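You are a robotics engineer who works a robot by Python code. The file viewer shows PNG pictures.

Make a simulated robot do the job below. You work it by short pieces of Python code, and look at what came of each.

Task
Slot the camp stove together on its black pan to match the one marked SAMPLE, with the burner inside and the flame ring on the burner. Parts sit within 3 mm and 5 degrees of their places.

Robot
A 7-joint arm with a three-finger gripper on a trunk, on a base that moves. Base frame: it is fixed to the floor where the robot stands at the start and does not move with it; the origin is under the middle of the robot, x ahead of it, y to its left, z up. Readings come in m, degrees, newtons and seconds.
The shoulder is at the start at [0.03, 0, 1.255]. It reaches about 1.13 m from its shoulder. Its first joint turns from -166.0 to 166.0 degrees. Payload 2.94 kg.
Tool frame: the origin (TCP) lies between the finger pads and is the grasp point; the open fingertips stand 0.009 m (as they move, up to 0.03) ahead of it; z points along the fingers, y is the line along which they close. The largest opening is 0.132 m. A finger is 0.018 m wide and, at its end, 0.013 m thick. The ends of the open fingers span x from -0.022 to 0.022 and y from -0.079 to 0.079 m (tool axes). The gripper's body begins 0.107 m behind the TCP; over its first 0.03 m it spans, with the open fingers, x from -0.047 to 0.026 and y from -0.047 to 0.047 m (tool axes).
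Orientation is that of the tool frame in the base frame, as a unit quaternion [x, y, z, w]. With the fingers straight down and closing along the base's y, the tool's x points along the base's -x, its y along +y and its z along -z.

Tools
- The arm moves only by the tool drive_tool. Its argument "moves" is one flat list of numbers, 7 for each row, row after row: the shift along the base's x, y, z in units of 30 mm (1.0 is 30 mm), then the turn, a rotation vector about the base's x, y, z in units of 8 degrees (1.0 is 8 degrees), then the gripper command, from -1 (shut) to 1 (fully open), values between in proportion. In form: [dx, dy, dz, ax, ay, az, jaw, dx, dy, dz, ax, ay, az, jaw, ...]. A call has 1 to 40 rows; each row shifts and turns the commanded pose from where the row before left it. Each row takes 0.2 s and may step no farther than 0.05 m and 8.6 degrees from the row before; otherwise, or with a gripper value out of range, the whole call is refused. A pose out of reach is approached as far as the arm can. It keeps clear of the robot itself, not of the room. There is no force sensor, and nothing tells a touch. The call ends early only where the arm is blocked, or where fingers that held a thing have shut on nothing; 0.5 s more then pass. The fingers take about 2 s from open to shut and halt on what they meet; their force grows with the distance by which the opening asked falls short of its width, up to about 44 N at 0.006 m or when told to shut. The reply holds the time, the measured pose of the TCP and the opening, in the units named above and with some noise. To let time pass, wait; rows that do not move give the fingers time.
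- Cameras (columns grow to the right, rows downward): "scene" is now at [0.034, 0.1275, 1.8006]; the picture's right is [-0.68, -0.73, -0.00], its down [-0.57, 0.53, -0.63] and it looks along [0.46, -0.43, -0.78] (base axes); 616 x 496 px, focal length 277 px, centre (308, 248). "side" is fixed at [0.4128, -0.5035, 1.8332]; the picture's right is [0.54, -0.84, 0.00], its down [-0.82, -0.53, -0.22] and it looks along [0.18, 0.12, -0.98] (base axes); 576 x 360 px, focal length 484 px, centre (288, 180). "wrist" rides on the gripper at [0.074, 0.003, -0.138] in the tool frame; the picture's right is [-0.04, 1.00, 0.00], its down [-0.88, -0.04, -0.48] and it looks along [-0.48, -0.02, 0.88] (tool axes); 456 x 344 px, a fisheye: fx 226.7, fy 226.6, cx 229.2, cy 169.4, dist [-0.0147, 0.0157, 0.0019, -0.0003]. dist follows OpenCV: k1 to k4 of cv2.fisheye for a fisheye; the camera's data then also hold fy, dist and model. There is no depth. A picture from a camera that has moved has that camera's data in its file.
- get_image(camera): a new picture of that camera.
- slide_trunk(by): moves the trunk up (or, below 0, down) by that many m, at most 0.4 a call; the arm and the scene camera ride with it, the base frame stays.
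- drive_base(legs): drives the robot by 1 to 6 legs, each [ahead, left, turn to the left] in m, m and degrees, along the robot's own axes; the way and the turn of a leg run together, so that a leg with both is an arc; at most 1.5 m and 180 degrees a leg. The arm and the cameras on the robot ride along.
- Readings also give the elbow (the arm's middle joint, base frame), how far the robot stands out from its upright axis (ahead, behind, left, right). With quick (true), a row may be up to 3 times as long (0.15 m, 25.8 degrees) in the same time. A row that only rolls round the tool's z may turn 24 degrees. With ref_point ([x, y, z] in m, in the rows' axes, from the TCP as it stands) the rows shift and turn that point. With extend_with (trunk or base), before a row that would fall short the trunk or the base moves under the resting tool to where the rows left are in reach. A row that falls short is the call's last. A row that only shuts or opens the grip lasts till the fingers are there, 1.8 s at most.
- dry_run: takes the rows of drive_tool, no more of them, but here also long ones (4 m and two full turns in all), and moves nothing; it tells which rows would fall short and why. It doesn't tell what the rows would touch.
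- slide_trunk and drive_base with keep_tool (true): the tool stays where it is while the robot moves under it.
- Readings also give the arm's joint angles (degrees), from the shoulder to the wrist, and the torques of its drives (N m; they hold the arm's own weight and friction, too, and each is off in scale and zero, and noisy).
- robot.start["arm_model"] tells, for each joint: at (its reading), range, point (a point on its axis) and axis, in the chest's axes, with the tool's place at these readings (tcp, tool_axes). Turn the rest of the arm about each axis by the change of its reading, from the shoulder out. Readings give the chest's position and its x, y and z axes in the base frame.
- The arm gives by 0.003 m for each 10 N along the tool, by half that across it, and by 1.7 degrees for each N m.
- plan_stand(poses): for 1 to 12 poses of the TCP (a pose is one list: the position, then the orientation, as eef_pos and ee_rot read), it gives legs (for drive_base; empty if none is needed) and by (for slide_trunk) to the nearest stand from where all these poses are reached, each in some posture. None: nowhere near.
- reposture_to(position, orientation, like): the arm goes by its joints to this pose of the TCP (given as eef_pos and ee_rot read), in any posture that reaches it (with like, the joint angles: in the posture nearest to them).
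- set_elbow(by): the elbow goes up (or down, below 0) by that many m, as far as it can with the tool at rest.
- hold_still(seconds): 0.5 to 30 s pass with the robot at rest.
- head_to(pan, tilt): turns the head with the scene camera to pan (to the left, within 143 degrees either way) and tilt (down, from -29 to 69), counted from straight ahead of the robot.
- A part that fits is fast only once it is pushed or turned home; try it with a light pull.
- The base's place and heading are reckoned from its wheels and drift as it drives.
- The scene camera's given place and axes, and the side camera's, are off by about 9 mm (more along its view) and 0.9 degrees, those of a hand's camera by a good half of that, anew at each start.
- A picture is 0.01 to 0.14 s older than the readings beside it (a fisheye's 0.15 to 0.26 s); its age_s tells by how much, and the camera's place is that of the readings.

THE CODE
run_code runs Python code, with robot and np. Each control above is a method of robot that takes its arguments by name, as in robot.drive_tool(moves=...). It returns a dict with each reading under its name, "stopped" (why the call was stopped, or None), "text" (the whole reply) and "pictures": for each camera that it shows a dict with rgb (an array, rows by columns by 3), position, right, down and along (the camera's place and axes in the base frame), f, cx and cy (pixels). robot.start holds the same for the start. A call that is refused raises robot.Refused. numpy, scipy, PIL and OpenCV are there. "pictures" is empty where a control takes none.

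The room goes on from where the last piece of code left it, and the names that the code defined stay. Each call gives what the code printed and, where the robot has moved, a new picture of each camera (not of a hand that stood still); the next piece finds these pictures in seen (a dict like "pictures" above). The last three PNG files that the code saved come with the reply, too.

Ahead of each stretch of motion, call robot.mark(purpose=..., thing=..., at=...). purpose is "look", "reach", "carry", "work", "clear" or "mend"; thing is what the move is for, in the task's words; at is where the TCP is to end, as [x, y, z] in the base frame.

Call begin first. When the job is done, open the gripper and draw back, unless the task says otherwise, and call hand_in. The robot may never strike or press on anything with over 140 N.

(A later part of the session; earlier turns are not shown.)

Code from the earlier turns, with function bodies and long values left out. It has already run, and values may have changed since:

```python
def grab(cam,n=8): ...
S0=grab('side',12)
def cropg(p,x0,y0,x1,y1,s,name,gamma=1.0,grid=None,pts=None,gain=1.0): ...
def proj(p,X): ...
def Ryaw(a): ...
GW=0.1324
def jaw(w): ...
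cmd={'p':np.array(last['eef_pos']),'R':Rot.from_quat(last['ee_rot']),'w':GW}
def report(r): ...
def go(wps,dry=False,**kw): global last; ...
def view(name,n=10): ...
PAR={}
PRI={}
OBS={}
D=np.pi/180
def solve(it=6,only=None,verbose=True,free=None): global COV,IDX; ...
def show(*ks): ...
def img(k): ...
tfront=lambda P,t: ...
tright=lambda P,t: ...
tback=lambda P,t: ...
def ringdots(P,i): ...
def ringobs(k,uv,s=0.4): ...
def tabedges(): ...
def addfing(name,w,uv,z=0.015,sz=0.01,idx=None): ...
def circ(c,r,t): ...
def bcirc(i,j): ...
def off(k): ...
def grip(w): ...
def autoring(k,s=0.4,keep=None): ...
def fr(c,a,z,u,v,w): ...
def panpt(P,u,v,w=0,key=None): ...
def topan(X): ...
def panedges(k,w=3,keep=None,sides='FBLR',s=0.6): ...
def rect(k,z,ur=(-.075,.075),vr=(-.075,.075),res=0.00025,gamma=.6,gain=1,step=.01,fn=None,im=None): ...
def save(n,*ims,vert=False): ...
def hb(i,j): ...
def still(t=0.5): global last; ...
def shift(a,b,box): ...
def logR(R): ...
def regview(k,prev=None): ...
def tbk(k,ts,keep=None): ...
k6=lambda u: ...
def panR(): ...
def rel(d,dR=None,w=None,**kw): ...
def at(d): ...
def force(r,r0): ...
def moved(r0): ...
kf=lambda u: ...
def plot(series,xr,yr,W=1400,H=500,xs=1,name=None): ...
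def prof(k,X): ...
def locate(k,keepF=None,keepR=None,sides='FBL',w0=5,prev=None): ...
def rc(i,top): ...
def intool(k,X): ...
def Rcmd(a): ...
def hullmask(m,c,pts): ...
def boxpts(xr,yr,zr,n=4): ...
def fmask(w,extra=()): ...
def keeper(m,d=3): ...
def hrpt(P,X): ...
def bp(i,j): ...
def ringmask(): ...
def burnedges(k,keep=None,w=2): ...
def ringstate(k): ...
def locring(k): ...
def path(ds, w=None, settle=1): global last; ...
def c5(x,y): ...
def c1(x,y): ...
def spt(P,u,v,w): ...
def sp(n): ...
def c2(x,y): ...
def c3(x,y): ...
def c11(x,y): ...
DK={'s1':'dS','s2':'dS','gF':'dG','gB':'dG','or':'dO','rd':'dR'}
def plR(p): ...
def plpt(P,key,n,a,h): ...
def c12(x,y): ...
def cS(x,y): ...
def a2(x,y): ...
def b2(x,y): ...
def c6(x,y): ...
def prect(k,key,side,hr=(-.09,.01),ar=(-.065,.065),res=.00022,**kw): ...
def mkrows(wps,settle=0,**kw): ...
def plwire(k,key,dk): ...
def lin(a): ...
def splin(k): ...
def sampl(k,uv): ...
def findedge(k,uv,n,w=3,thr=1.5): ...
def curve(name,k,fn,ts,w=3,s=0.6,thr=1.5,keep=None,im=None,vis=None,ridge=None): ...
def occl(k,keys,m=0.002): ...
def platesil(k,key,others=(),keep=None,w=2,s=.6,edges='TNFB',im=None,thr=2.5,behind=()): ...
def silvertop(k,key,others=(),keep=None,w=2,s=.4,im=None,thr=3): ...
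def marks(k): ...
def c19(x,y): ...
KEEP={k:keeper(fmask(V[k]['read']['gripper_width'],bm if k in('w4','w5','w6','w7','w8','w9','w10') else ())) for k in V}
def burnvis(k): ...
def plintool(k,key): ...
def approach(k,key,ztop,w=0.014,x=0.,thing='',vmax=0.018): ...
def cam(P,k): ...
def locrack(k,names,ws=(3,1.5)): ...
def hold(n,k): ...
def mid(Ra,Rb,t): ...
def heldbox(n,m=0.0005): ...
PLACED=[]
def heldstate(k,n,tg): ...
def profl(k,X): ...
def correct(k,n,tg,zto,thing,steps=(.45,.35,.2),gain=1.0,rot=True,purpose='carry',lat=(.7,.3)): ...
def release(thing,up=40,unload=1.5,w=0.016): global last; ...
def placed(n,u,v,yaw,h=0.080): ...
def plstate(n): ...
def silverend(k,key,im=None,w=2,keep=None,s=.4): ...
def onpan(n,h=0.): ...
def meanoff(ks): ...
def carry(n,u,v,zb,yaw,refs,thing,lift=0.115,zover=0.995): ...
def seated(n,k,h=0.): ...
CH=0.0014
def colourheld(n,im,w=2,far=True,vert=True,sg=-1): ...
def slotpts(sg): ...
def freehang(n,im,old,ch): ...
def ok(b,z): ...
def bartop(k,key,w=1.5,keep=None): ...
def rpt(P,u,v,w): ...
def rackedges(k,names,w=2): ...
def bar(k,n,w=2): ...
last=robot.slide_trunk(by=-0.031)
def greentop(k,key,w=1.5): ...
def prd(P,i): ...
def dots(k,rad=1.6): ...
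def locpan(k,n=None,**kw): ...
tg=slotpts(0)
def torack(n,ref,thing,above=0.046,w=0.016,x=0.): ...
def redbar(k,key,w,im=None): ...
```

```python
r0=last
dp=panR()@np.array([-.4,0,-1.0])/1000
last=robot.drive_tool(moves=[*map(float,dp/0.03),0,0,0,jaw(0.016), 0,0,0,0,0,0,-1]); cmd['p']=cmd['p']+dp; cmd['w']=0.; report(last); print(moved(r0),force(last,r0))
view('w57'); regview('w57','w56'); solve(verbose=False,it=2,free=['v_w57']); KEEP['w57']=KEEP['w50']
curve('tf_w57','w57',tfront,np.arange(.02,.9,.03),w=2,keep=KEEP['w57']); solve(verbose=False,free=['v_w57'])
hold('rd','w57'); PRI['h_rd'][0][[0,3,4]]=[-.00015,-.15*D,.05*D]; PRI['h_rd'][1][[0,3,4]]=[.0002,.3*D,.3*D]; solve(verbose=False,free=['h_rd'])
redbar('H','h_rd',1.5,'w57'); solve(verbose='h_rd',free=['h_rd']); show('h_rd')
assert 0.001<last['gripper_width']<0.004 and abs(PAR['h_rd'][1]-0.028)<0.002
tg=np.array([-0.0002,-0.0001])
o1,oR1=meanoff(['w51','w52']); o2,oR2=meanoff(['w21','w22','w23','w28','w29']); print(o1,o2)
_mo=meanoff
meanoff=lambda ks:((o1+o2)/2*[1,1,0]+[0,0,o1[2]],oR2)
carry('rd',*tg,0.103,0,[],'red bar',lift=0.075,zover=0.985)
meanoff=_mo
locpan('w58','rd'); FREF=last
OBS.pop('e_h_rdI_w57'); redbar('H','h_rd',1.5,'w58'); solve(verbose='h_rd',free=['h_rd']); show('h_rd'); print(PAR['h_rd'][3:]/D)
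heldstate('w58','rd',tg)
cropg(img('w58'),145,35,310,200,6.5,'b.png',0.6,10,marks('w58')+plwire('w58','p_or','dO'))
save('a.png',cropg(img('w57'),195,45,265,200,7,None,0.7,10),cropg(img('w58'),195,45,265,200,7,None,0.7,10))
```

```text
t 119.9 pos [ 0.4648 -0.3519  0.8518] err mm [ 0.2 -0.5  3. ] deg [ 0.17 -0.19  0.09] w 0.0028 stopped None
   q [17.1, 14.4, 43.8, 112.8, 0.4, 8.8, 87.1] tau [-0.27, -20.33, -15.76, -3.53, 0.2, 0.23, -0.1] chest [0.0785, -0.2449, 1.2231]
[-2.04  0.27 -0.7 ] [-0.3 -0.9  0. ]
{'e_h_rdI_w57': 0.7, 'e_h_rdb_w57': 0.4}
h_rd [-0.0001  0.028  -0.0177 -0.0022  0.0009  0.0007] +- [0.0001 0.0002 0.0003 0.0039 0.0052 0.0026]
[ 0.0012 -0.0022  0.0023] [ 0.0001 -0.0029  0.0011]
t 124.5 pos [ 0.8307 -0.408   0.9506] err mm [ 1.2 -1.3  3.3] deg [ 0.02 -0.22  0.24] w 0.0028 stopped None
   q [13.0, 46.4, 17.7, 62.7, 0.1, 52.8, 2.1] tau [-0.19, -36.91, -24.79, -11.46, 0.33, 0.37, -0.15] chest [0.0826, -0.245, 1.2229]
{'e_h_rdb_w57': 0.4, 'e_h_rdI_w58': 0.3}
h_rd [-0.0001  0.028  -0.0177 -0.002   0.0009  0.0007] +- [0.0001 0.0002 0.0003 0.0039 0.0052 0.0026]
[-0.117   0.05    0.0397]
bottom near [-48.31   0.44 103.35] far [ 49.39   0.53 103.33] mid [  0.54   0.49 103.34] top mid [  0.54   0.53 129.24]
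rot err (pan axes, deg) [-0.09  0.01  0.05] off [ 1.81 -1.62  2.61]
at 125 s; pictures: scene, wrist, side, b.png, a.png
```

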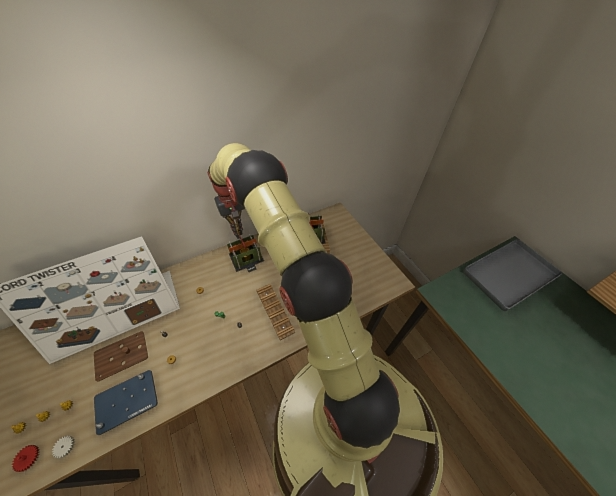

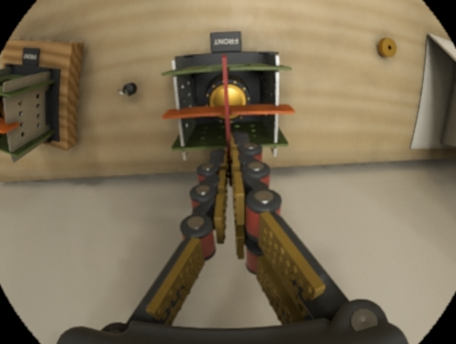

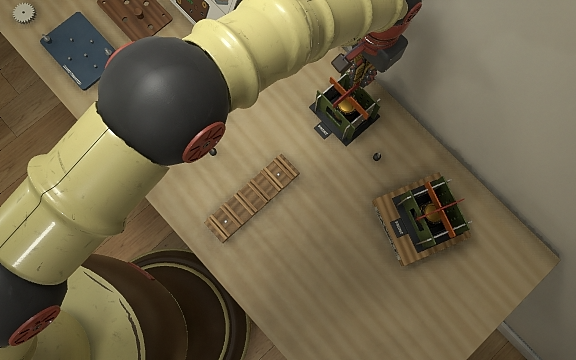

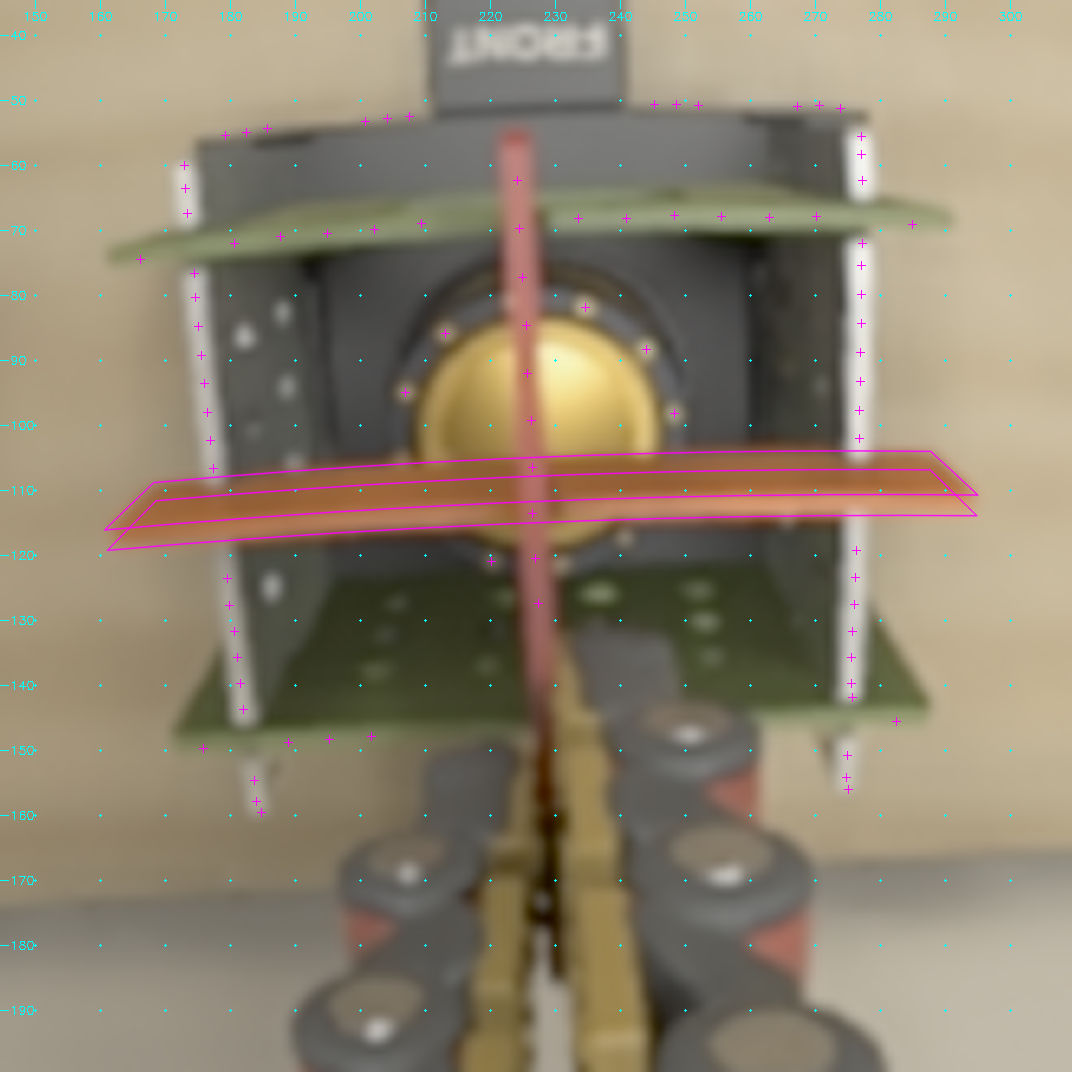

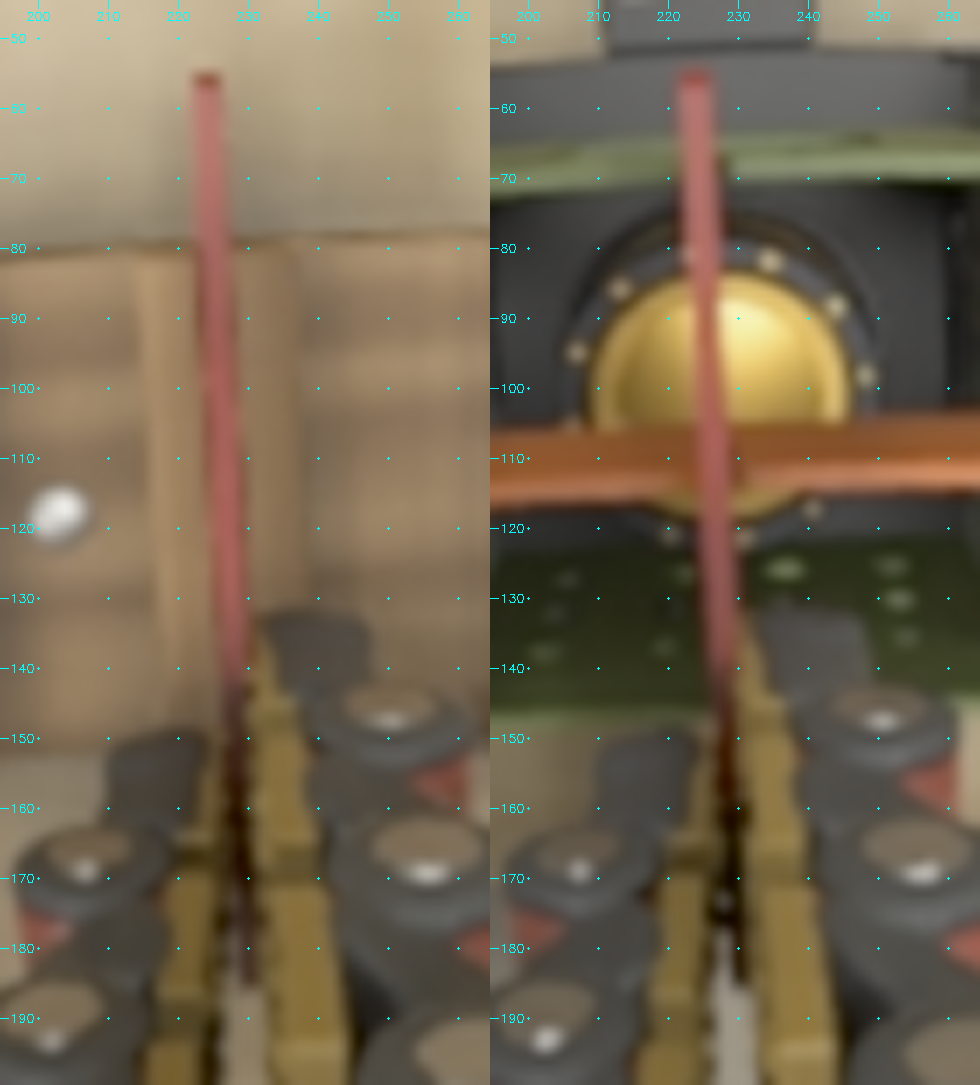

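```python
correct('w58','rd',tg,84,'red bar',steps=(.25,.25,.25,.25),gain=0.6,lat=(1,),rot=False)
locpan('w59','rd'); b,e=heldstate('w59','rd',tg); k='w59'; s_=shift(img('w58'),img(k),(218,53,232,61)); print(s_)
if ok(b,84):
    correct('w59','rd',tg,75,'red bar',steps=(.25,.4,.35),gain=0.6,lat=(1,),rot=False,purpose='work')
    locpan('w60','rd'); b,e=heldstate('w60','rd',tg); k='w60'
cropg(img(k),135,35,320,200,6,'b.png',0.6,10,plwire(k,'p_or','dO')+plwire('H','h_rd','dR'))
save('a.png',cropg(img('w58'),195,45,265,200,7,None,0.7,10),cropg(img(k),195,45,265,200,7,None,0.7,10))
```

```text
bottom near [-48.31   0.44 103.35] far [ 49.39   0.53 103.33] mid [  0.54   0.49 103.34] top mid [  0.54   0.53 129.24]
rot err (pan axes, deg) [-0.09  0.01  0.05] off [ 1.81 -1.62  2.61]
cmd [ -0.32  -0.29 -19.34] [ 0. -0. -0.]
t 125.8 pos [ 0.8289 -0.4073  0.9314] err mm [-0.3 -0.4  3.4] deg [ 0.13 -0.24  0.24] w 0.0028 stopped None
   q [13.0, 47.6, 18.3, 62.4, 0.2, 51.2, 2.1] tau [0.1, -38.23, -24.96, -10.58, 0.24, 0.18, -0.08] chest [0.0828, -0.2451, 1.2228]
moved [ -1.92   0.2  -19.2 ] F [ 0.4  0.4 -0.6]
bottom near [-49.08   1.52  84.15] far [48.62  1.63 84.14] mid [-0.23  1.57 84.14] top mid [ -0.23   1.58 110.04]
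rot err (pan axes, deg) [-0.01  0.01  0.06] off [ 1.36 -0.3   2.75]
[ 0.0013 -0.0136]
at 126 s; pictures: scene, wrist, side, b.png, a.png
```

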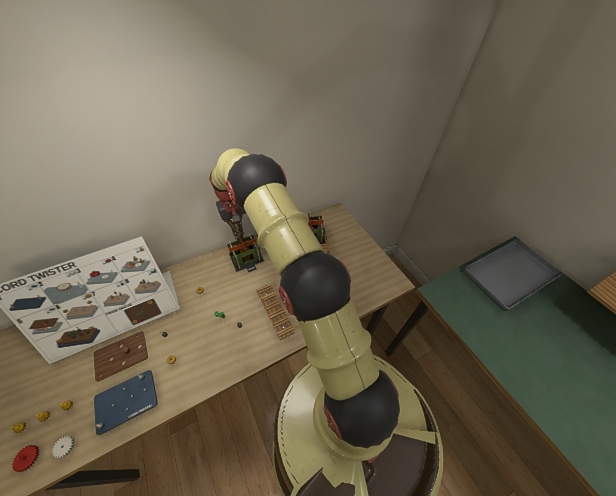

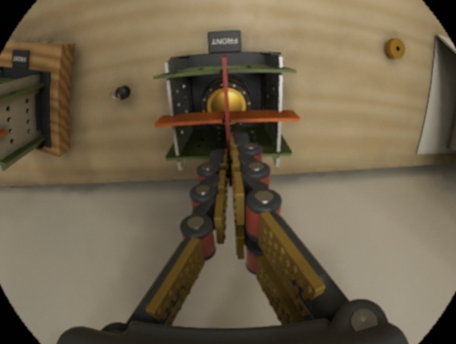

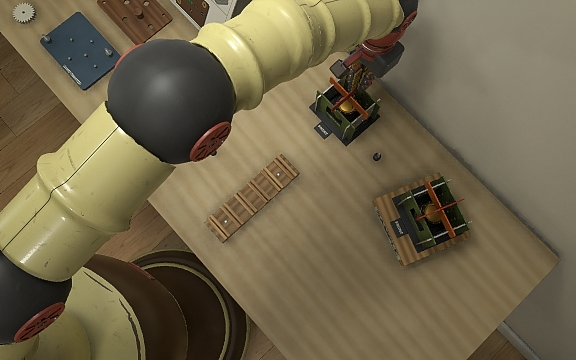

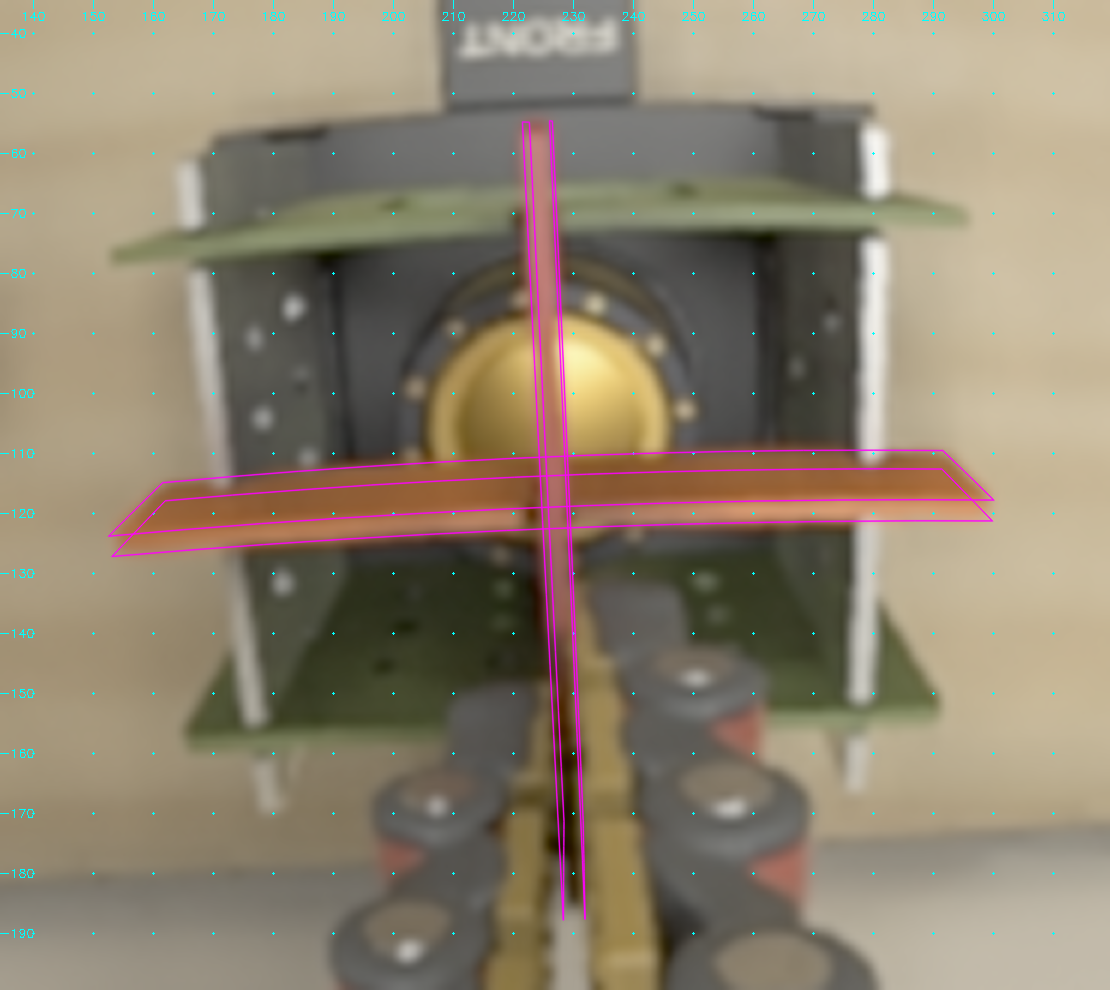

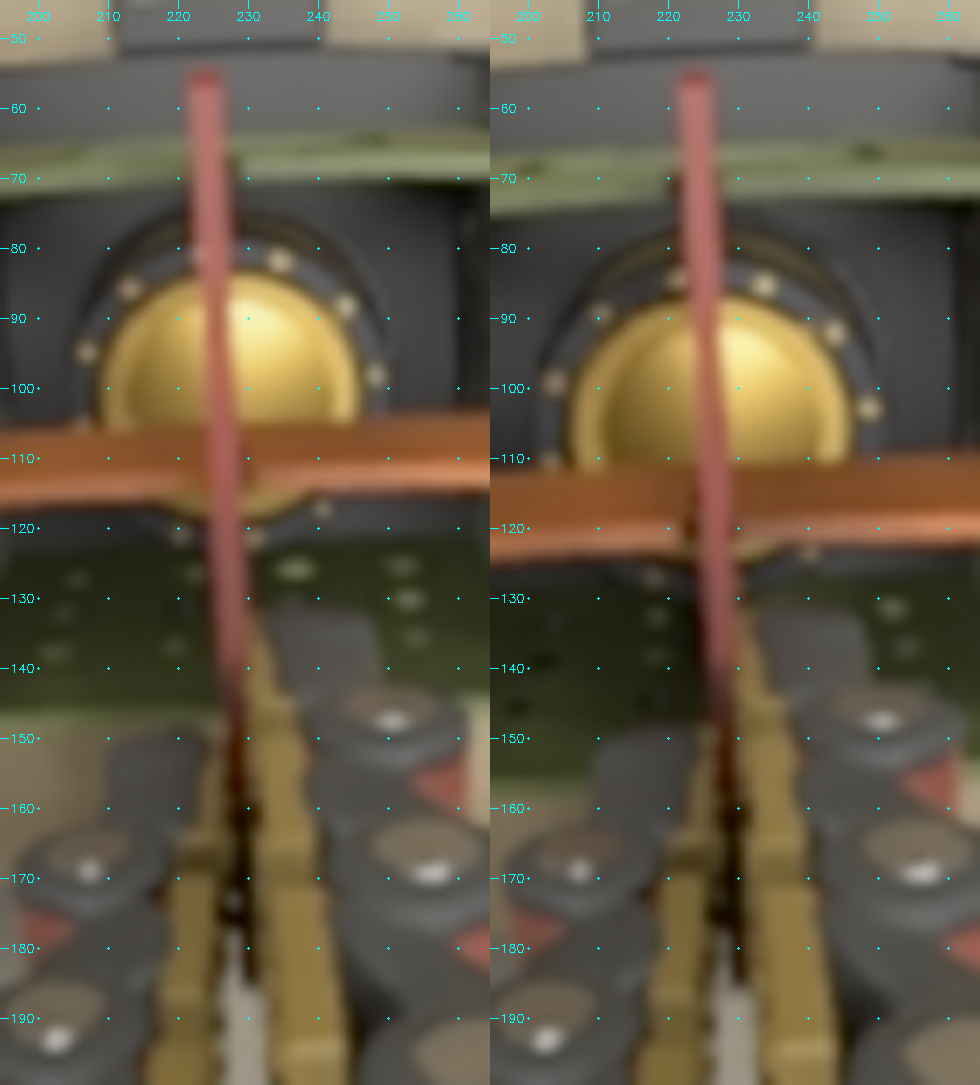

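```python
correct('w59','rd',tg,78,'red bar',steps=(.05,.2,.35,.4),gain=0.7,lat=(1,),rot=False,purpose='work')
locpan('w60','rd'); b,e=heldstate('w60','rd',tg); k='w60'
if ok(b,78) and np.abs(b[:2]).max()<0.9:
    correct('w60','rd',tg,66,'red bar',steps=(.2,.3,.3,.2),gain=0.6,lat=(1,),rot=False,purpose='work')
    locpan('w61','rd'); b,e=heldstate('w61','rd',tg); k='w61'
cropg(img(k),135,35,320,200,6,'b.png',0.6,10,plwire(k,'p_or','dO')+plwire('H','h_rd','dR'))
save('a.png',cropg(img('w58'),195,45,265,200,7,None,0.7,10),cropg(img(k),195,45,265,200,7,None,0.7,10))
```

```text
bottom near [-49.08   1.52  84.15] far [48.62  1.63 84.14] mid [-0.23  1.57 84.14] top mid [ -0.23   1.58 110.04]
rot err (pan axes, deg) [-0.01  0.01  0.06] off [ 1.36 -0.3   2.75]
cmd [ 0.16 -1.1  -6.14] [ 0. -0. -0.]
t 126.9 pos [ 0.8305 -0.4102  0.9229] err mm [ 1.5 -2.2  1.1] deg [ 0.02 -0.22  0.24] w 0.0028 stopped None
   q [13.1, 48.3, 18.4, 62.0, 0.1, 50.9, 2.0] tau [-0.37, -38.27, -24.43, -10.49, 0.21, 0.16, -0.14] chest [0.0829, -0.2451, 1.2228]
moved [ 2.3  -2.38 -8.5 ] F [ 0.4  0.2 -0.3]
bottom near [-48.76  -0.65  77.97] far [48.93 -0.5  77.85] mid [ 0.09 -0.58 77.91] top mid [  0.12  -0.53 103.81]
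rot err (pan axes, deg) [-0.1   0.07  0.09] off [ 1.56 -1.27  2.64]
bottom near [-48.76  -0.65  77.97] far [48.93 -0.5  77.85] mid [ 0.09 -0.58 77.91] top mid [  0.12  -0.53 103.81]
rot err (pan axes, deg) [-0.1   0.07  0.09] off [ 1.56 -1.27  2.64]
cmd [ -0.05   0.35 -11.91] [ 0. -0. -0.]
t 128.0 pos [ 0.8303 -0.4091  0.9152] err mm [ 1.2 -1.5  5.3] deg [ 0.02 -0.22  0.24] w 0.0028 stopped None
   q [13.0, 49.0, 18.6, 61.6, 0.1, 50.4, 2.1] tau [-0.96, -34.42, -22.5, -9.8, 0.43, 0.15, -0.07] chest [0.0817, -0.2449, 1.2245]
moved [-0.48  1.01 -7.7 ] F [-0.3 -0.8  4.2]
bottom near [-48.76  -0.28  68.87] far [48.94 -0.14 69.03] mid [ 0.09 -0.21 68.95] top mid [ 0.05 -0.16 94.84]
rot err (pan axes, deg) [-0.11 -0.09  0.09] off [ 1.5  -1.24  5.66]
at 128 s; pictures: scene, wrist, side, b.png, a.png
```

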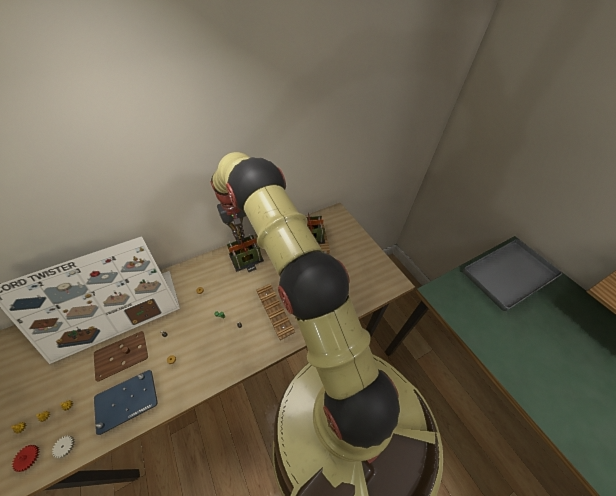

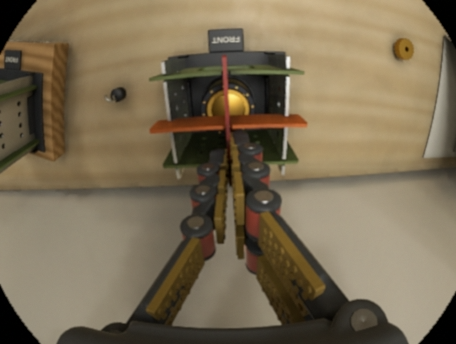

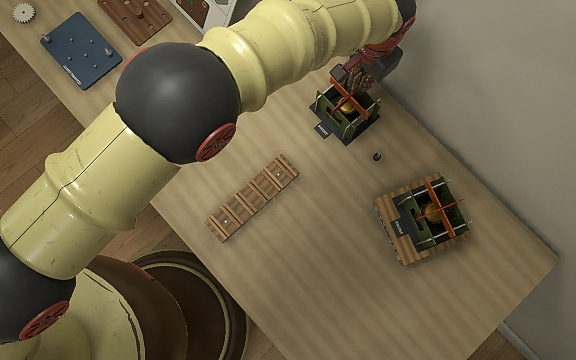

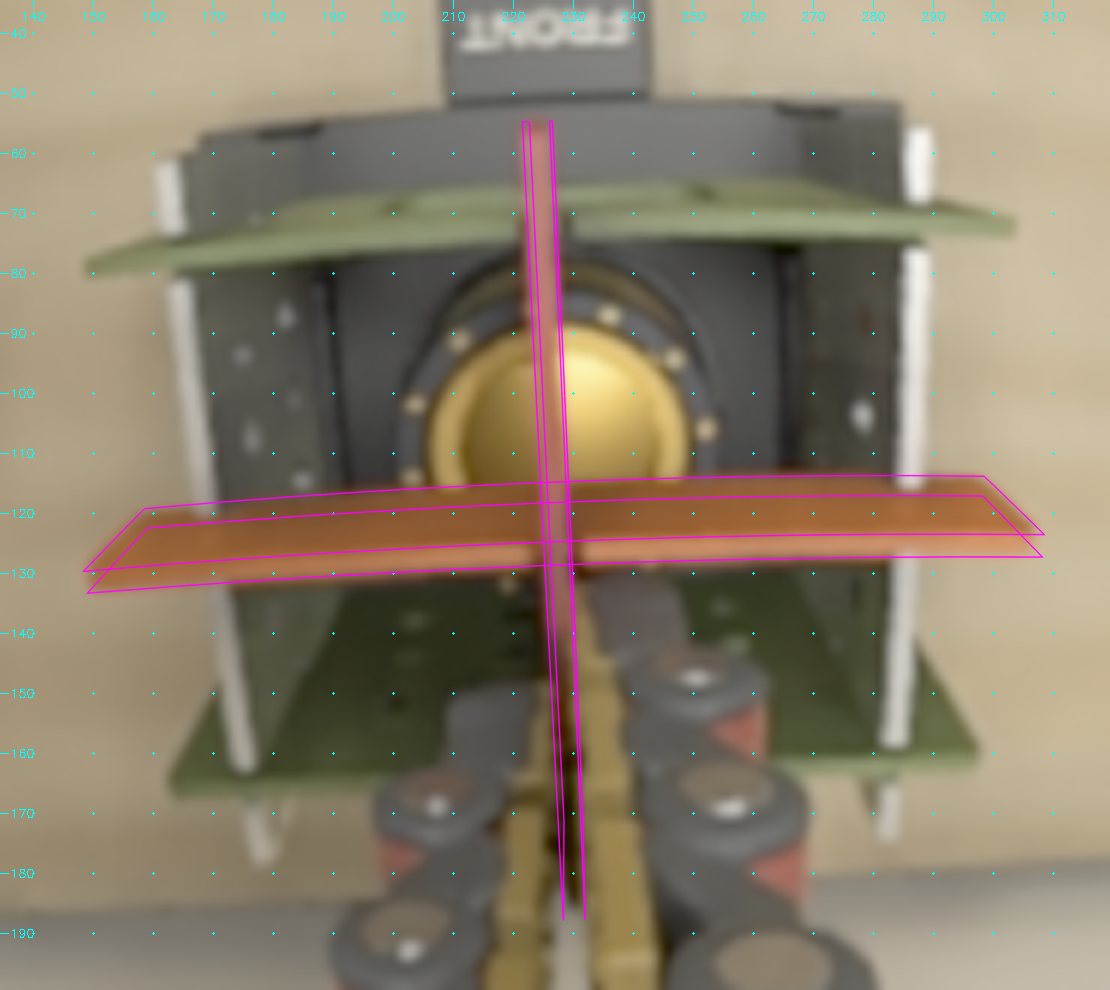

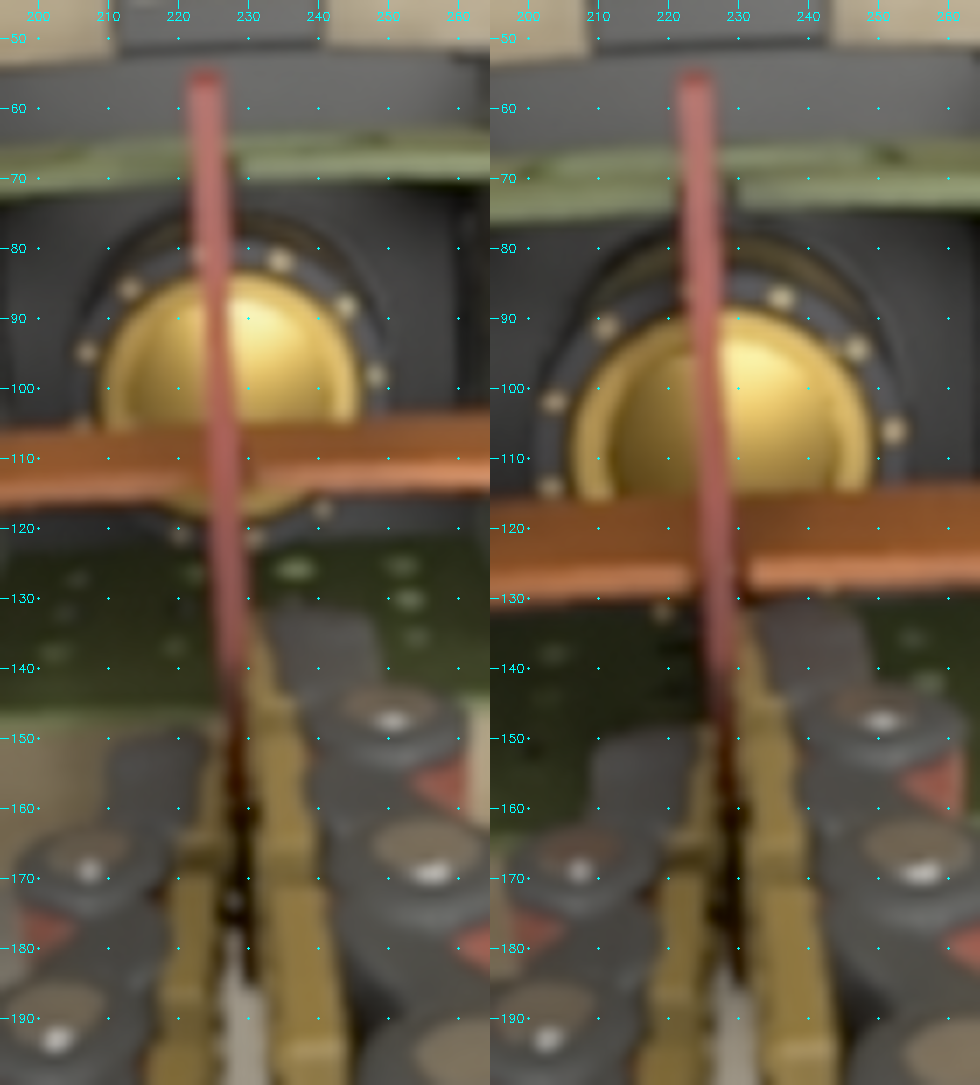

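```python
robot.mark(purpose='work',thing='red bar',at=at([0,0,0]))
path([[0,0,-2.5],[0,0,-2.5]])
locpan('w62','rd'); b,e=heldstate('w62','rd',tg); print(shift(img('w61'),img('w62'),(218,53,232,61)),shift(img('w61'),img('w62'),(140,60,200,170)),shift(img('w61'),img('w62'),(265,50,320,170)))
save('a.png',cropg(img('w61'),195,45,265,200,7,None,0.7,10),cropg(img('w62'),195,45,265,200,7,None,0.7,10))
```

```text
t 128.7 pos [ 0.8306 -0.4097  0.9155] err mm [ 1.5 -2.1 10.6] deg [ 0.02 -0.22  0.24] w 0.0028 stopped None
   q [13.0, 49.5, 18.4, 61.2, 0.0, 50.7, 2.1] tau [-1.02, -27.05, -16.8, -6.68, 0.35, -0.02, -0.02] chest [0.081, -0.2444, 1.2238]
moved [ 0.45 -0.5   0.3 ] F [-1.1 -0.7 14.5]
bottom near [-48.4   -0.04  68.66] far [49.29  0.07 68.98] mid [ 0.45  0.02 68.82] top mid [ 0.36  0.06 94.72]
rot err (pan axes, deg) [-0.08 -0.19  0.06] off [ 1.78 -1.05 10.58]
[-0.0339  0.0033] [-0.3548 -0.0841] [-0.3205 -0.2449]
at 129 s; pictures: scene, wrist, side, a.png
```

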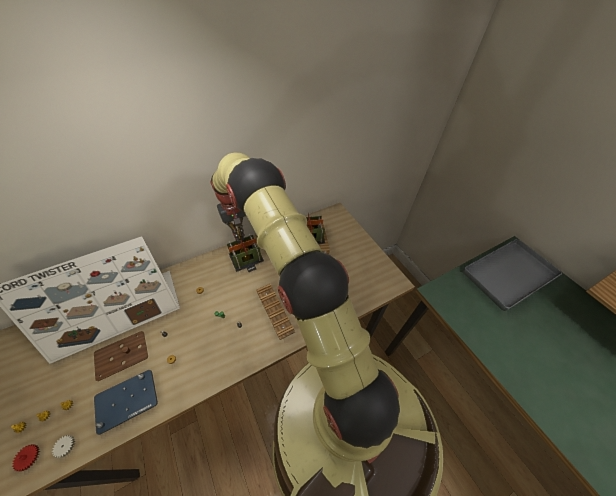

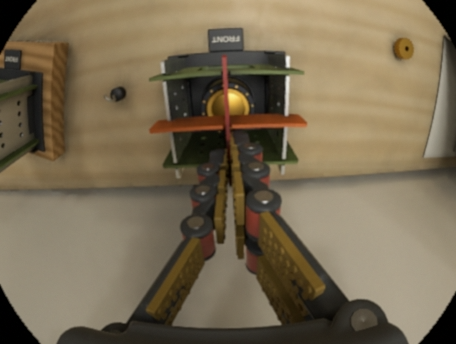

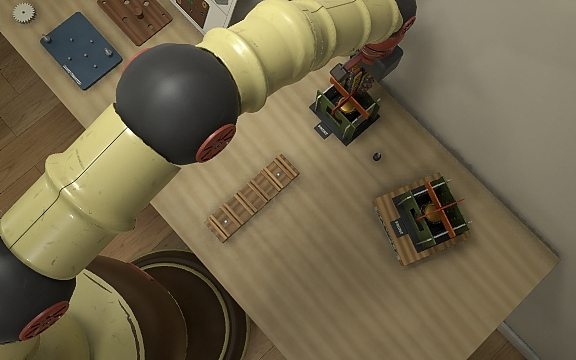

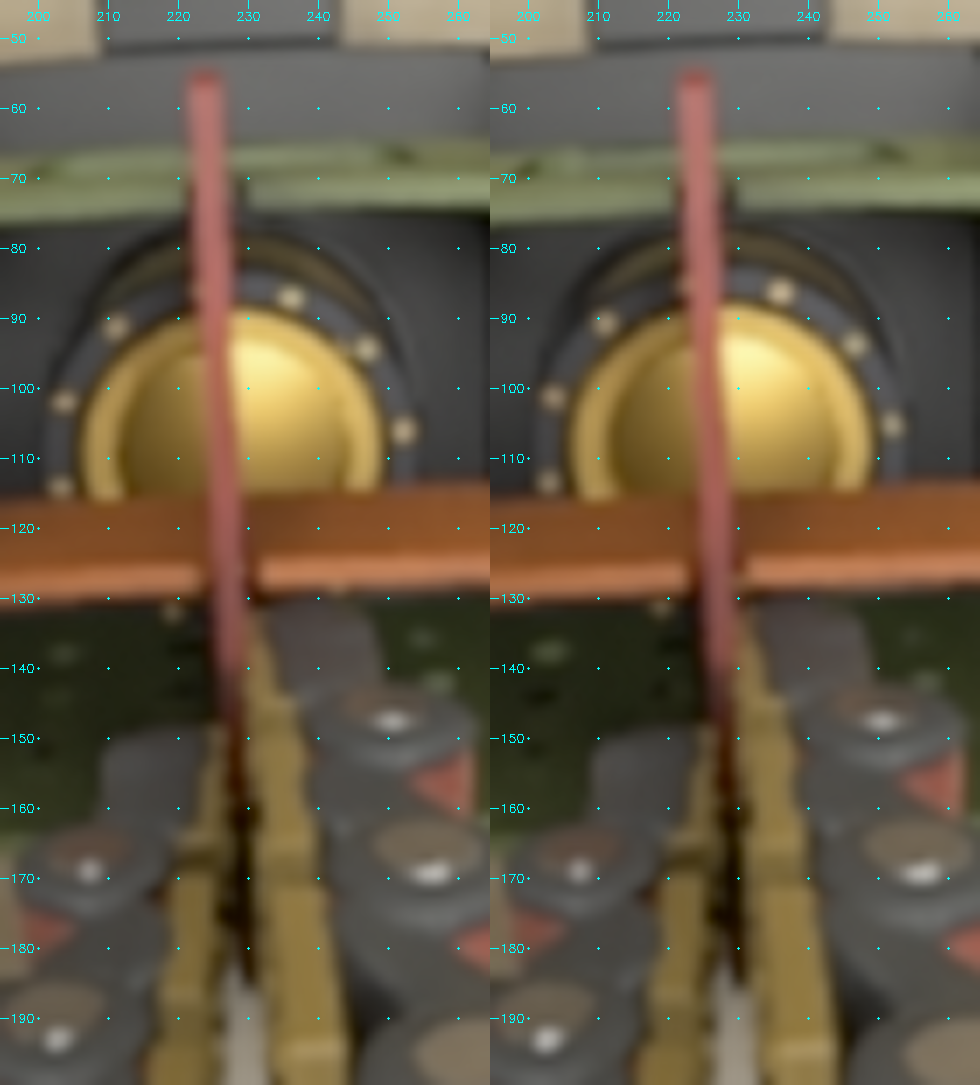

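```python
robot.mark(purpose='work',thing='red bar',at=at([0,0,12]))
path([[0,0,4],[0,0,4],[0,0,2.5]])
locpan('w63','rd'); b,e=heldstate('w63','rd',tg); print(shift(img('w61'),img('w63'),(218,53,232,61)))
cropg(img('w63'),135,35,320,200,6,'b.png',0.6,10,plwire('w63','p_or','dO')+plwire('H','h_rd','dR'))
```

```text
t 129.7 pos [ 0.8305 -0.4099  0.9175] err mm [ 1.4 -2.3  2.1] deg [ 0.13 -0.24  0.24] w 0.0028 stopped None
   q [13.2, 48.6, 18.7, 61.9, 0.2, 50.4, 1.9] tau [0.2, -37.95, -24.77, -10.72, 0.19, 0.35, -0.09] chest [0.082, -0.2452, 1.223]
moved [-0.04 -0.22  2.  ] F [ 0.7  0.6 -0.7]
bottom near [-49.1   -0.46  69.99] far [48.59 -0.32 70.26] mid [-0.26 -0.39 70.13] top mid [-0.33 -0.38 96.02]
rot err (pan axes, deg) [-0.02 -0.16  0.09] off [ 1.1  -1.49  1.37]
[-0.0325 -0.0519]
at 130 s; pictures: scene, wrist, side, b.png
```

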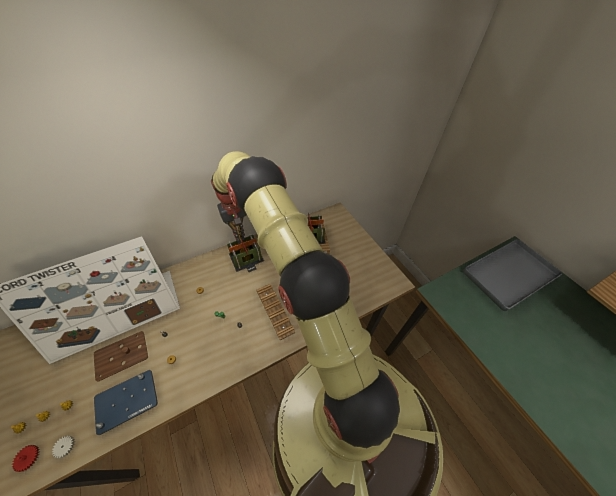

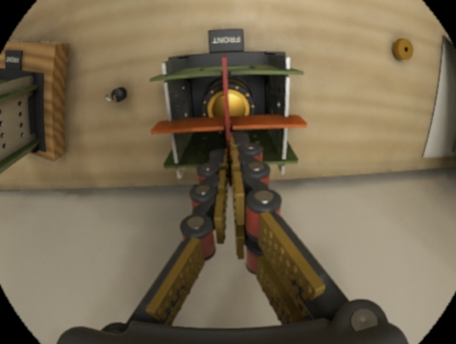

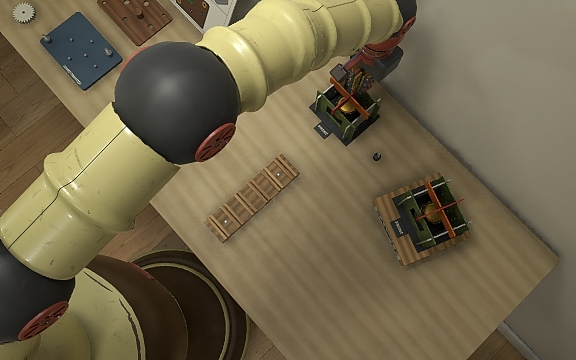

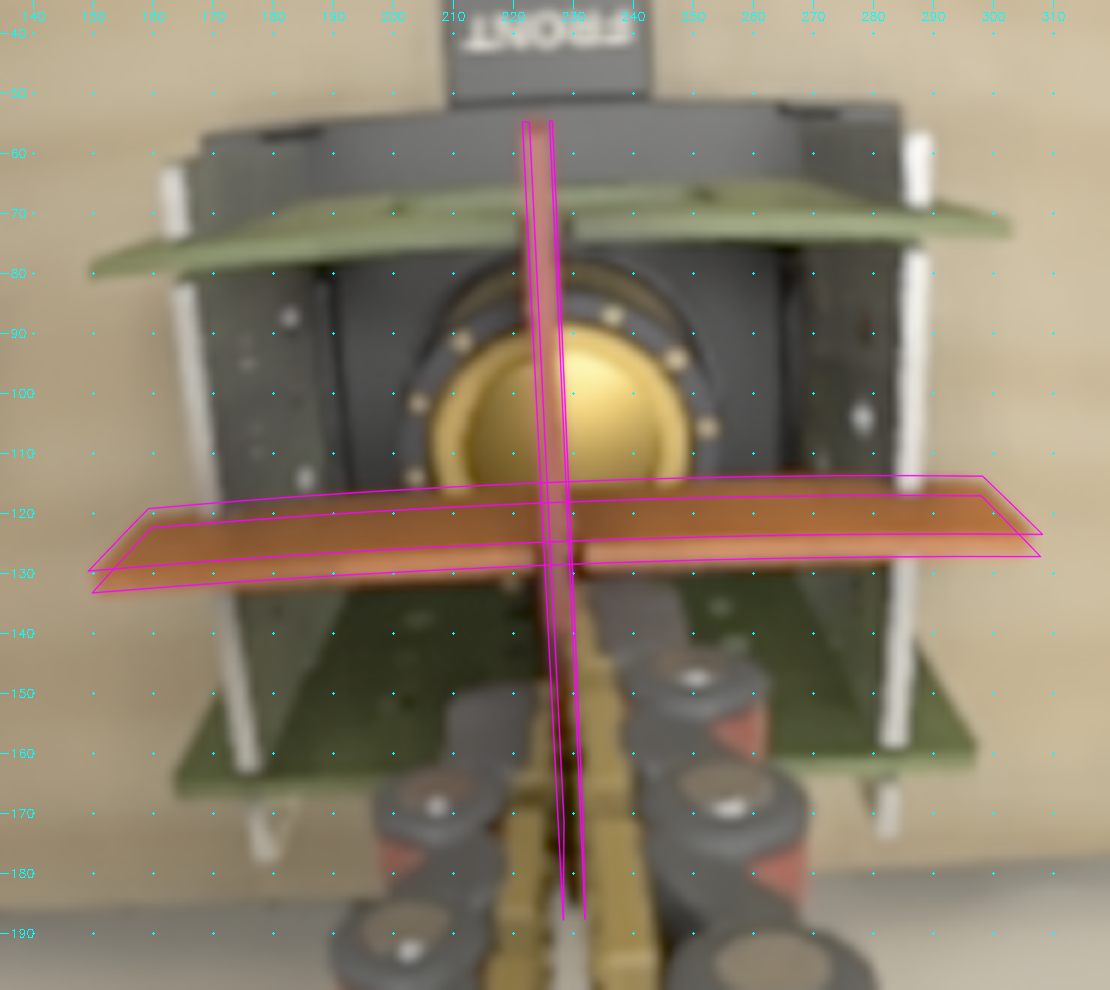

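```python
robot.mark(purpose='work',thing='red bar',at=at([0,0,-2]))
path([[.1,.15,-2.5],[0,0,-2.5]])
locpan('w64','rd'); b,e=heldstate('w64','rd',tg)
assert b[2]<69.6
release('red bar',unload=2.3,up=40)
locpan('w65'); placed('rd',-0.0002,-0.0001,90,h=0.0946)
cropg(img('w65'),135,35,320,200,6,'b.png',0.6,10)
```

```text
t 130.4 pos [ 0.8304 -0.4095  0.9169] err mm [ 1.2 -2.   6.5] deg [ 0.02 -0.22  0.24] w 0.0028 stopped None
   q [13.1, 48.9, 18.7, 61.7, 0.1, 50.2, 2.1] tau [-1.13, -35.36, -22.95, -9.91, 0.35, 0.26, -0.09] chest [0.0815, -0.2453, 1.2231]
moved [-0.2   0.36 -0.6 ] F [ 0.2 -0.7  2.9]
bottom near [-48.84  -0.39  68.21] far [48.86 -0.3  68.53] mid [ 0.01 -0.35 68.37] top mid [-0.08 -0.31 94.26]
rot err (pan axes, deg) [-0.08 -0.19  0.05] off [ 1.24 -1.56  4.63]
t 132.3 pos [ 0.8301 -0.408   0.9551] err mm [ 0.9 -0.5  2.4] deg [ 0.28 -0.03  0.24] w 0.0162 stopped None
   q [13.1, 46.3, 17.7, 62.4, 0.2, 53.4, 2.0] tau [-0.09, -37.19, -25.34, -11.42, 0.23, 0.35, -0.1] chest [0.082, -0.2453, 1.223]
at 132 s; pictures: scene, wrist, side, b.png
```

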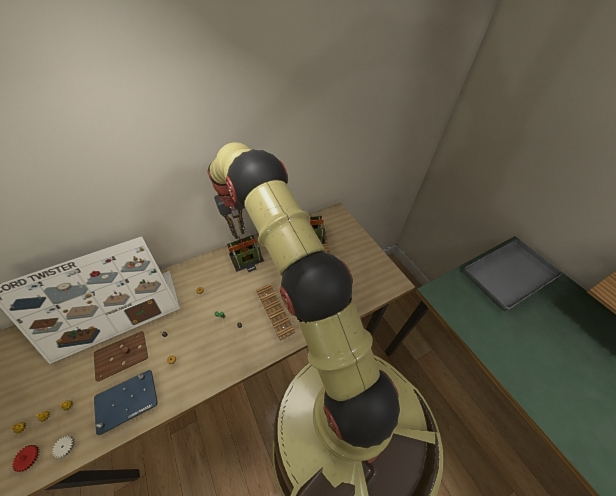

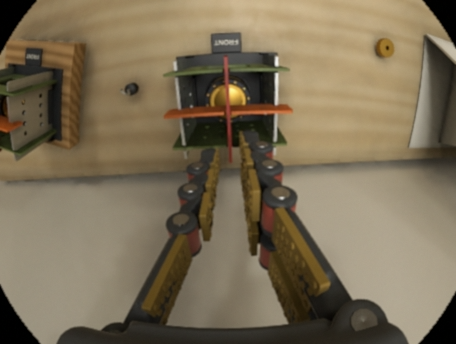

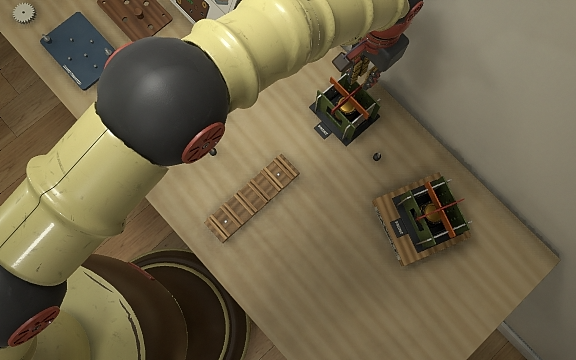

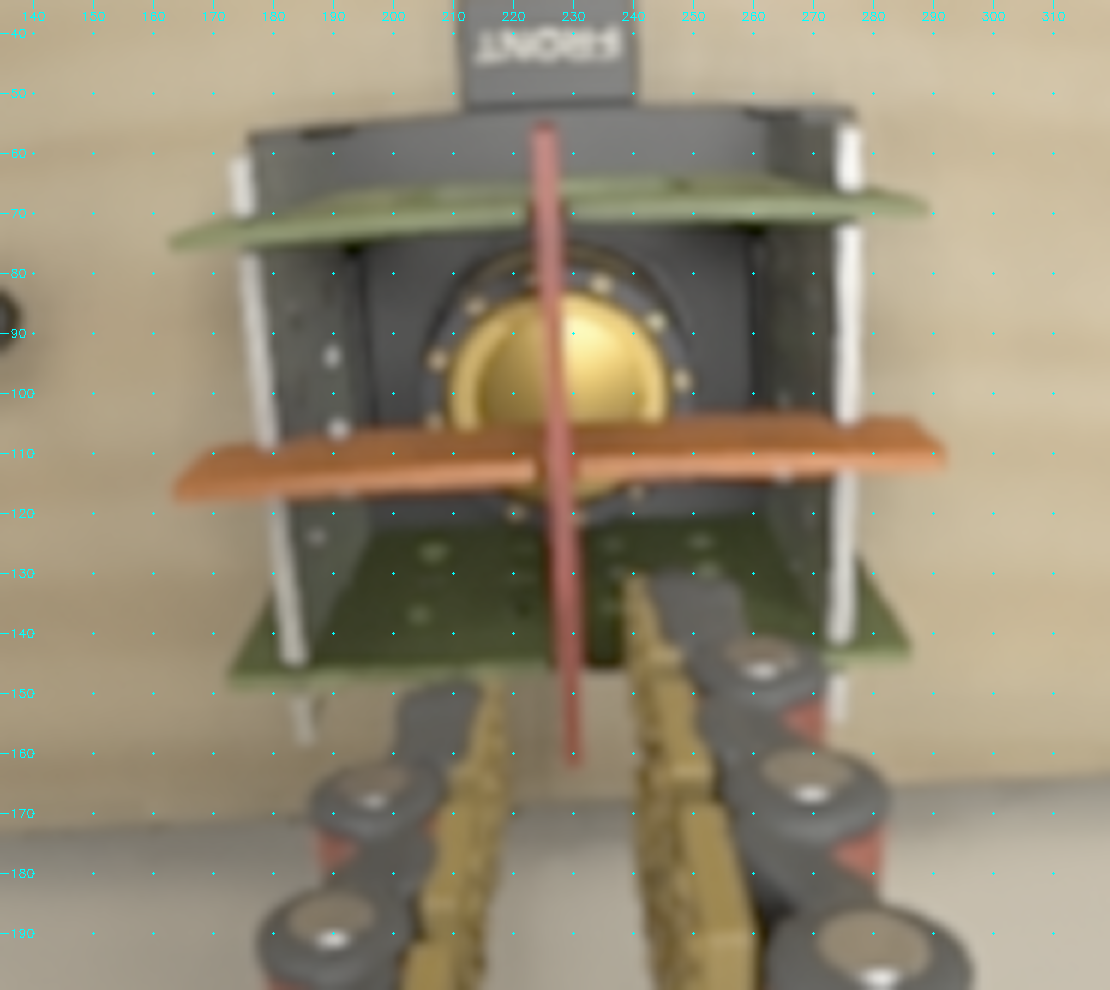

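```python
tgt=np.array([0.66,-0.41,1.0])
robot.mark(purpose='clear',thing='camp stove',at=[float(x) for x in tgt])
go([(cmd['p']+[-.02,0,.035],cmd['R'],0.03),(tgt,cmd['R'],GW)],vmax=0.028,settle=2)
print(last['gripper_width'])
locpan('w66'); S1=grab('side',10)
def nominal(c,f):
    out=[]; s=np.linspace(-1,1,12)
    for u in(-.036,.036): out.append(proj(c,f(u,s*.057,.080)))
    for v in(-.044,.044): out.append(proj(c,f(s*.049,v,.080)))
    out+=[proj(c,f(0,s*.057,.0946)),proj(c,f(s*.049,0,.0946))]
    for v in(-.057,.057): out.append(proj(c,f(-.036,v,(s+1)*.04)))
    return out
c=proj(cam(PAR,'w66'),panpt(PAR,0,0,.05)).astype(int); b=(c[0]-65,c[1]-65,c[0]+65,c[1]+65)
save('a.png',cropg(img('w66'),*b,7,None,0.6),cropg(img('w66'),*b,7,None,0.6,None,nominal(cam(PAR,'w66'),lambda u,v,w:panpt(PAR,u,v,w))))
cS_=cam(PAR,'S')
save('b.png',np.hstack([cropg(S1,298,58,398,150,6,None,0.6),cropg(S1,380,165,480,257,6,None,0.6)]),np.hstack([cropg(S1,298,58,398,150,6,None,0.6,None,nominal(cS_,lambda u,v,w:panpt(PAR,u,v,w))),cropg(S1,380,165,480,257,6,None,0.6,None,nominal(cS_,lambda u,v,w:spt(PAR,u,v,w)))]),vert=True)
d=np.abs(S1['f32']*S0['f32'].mean()/S1['f32'].mean()-S0['f32']); cropg(np.clip(d*3,0,255),0,0,576,360,2,'c.png')
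# measure the bars freely in the two last views
for n in('or','rd'):
    for k in('w65','w66'):
        platesil(k,'p_'+n,[o for o in PLACED],KEEP[k],w=1.5,edges='NF')
        curve(f'e_p_{n}I_{k}',k,lambda P,t,n=n:plpt(P,'p_'+n,0,t*P[DK[n]][0],0),np.r_[np.linspace(-.9,-.15,8),np.linspace(.15,.9,8)],w=1.5,s=.6,keep=KEEP[k],ridge=(.0015,(1,-1.2,0) if n=='rd' else (1,-.3,0)),thr=1)
    curve(f'e_p_{n}f','w65',lambda P,t,n=n:plpt(P,'p_'+n,t,-P[DK[n]][0]+CH,0),[0.],w=1.5,s=.4); curve(f'e_p_{n}n','w65',lambda P,t,n=n:plpt(P,'p_'+n,t,P[DK[n]][0],-CH),[0.],w=1.5,s=.4)
solve(verbose=False,free=['p_or','p_rd']); plstate('or'); plstate('rd')
```

```text
t 134.7 pos [ 0.6605 -0.4107  1.    ] err mm [ 0.5 -0.7  0. ] deg [0.07 0.12 0.48] w 0.1321 stopped None
   q [17.0, 20.3, 27.4, 90.6, 0.0, 41.7, -1.9] tau [-0.56, -26.96, -21.71, -9.71, 0.23, 0.37, -0.05] chest [0.079, -0.2462, 1.2235]
0.1321
or top [-0.86 56.15 93.9 ] [-0.51 -0.63 93.46] [ -0.17 -57.4   93.03] bottom mid [-0.37 -0.43 67.59]
rd top [-48.12   0.29  92.47] [ 0.72  0.42 92.19] [49.57  0.55 91.92] bottom mid [ 0.58 -0.11 66.31]
at 135 s; pictures: scene, wrist, side, a.png, b.png, c.png
```

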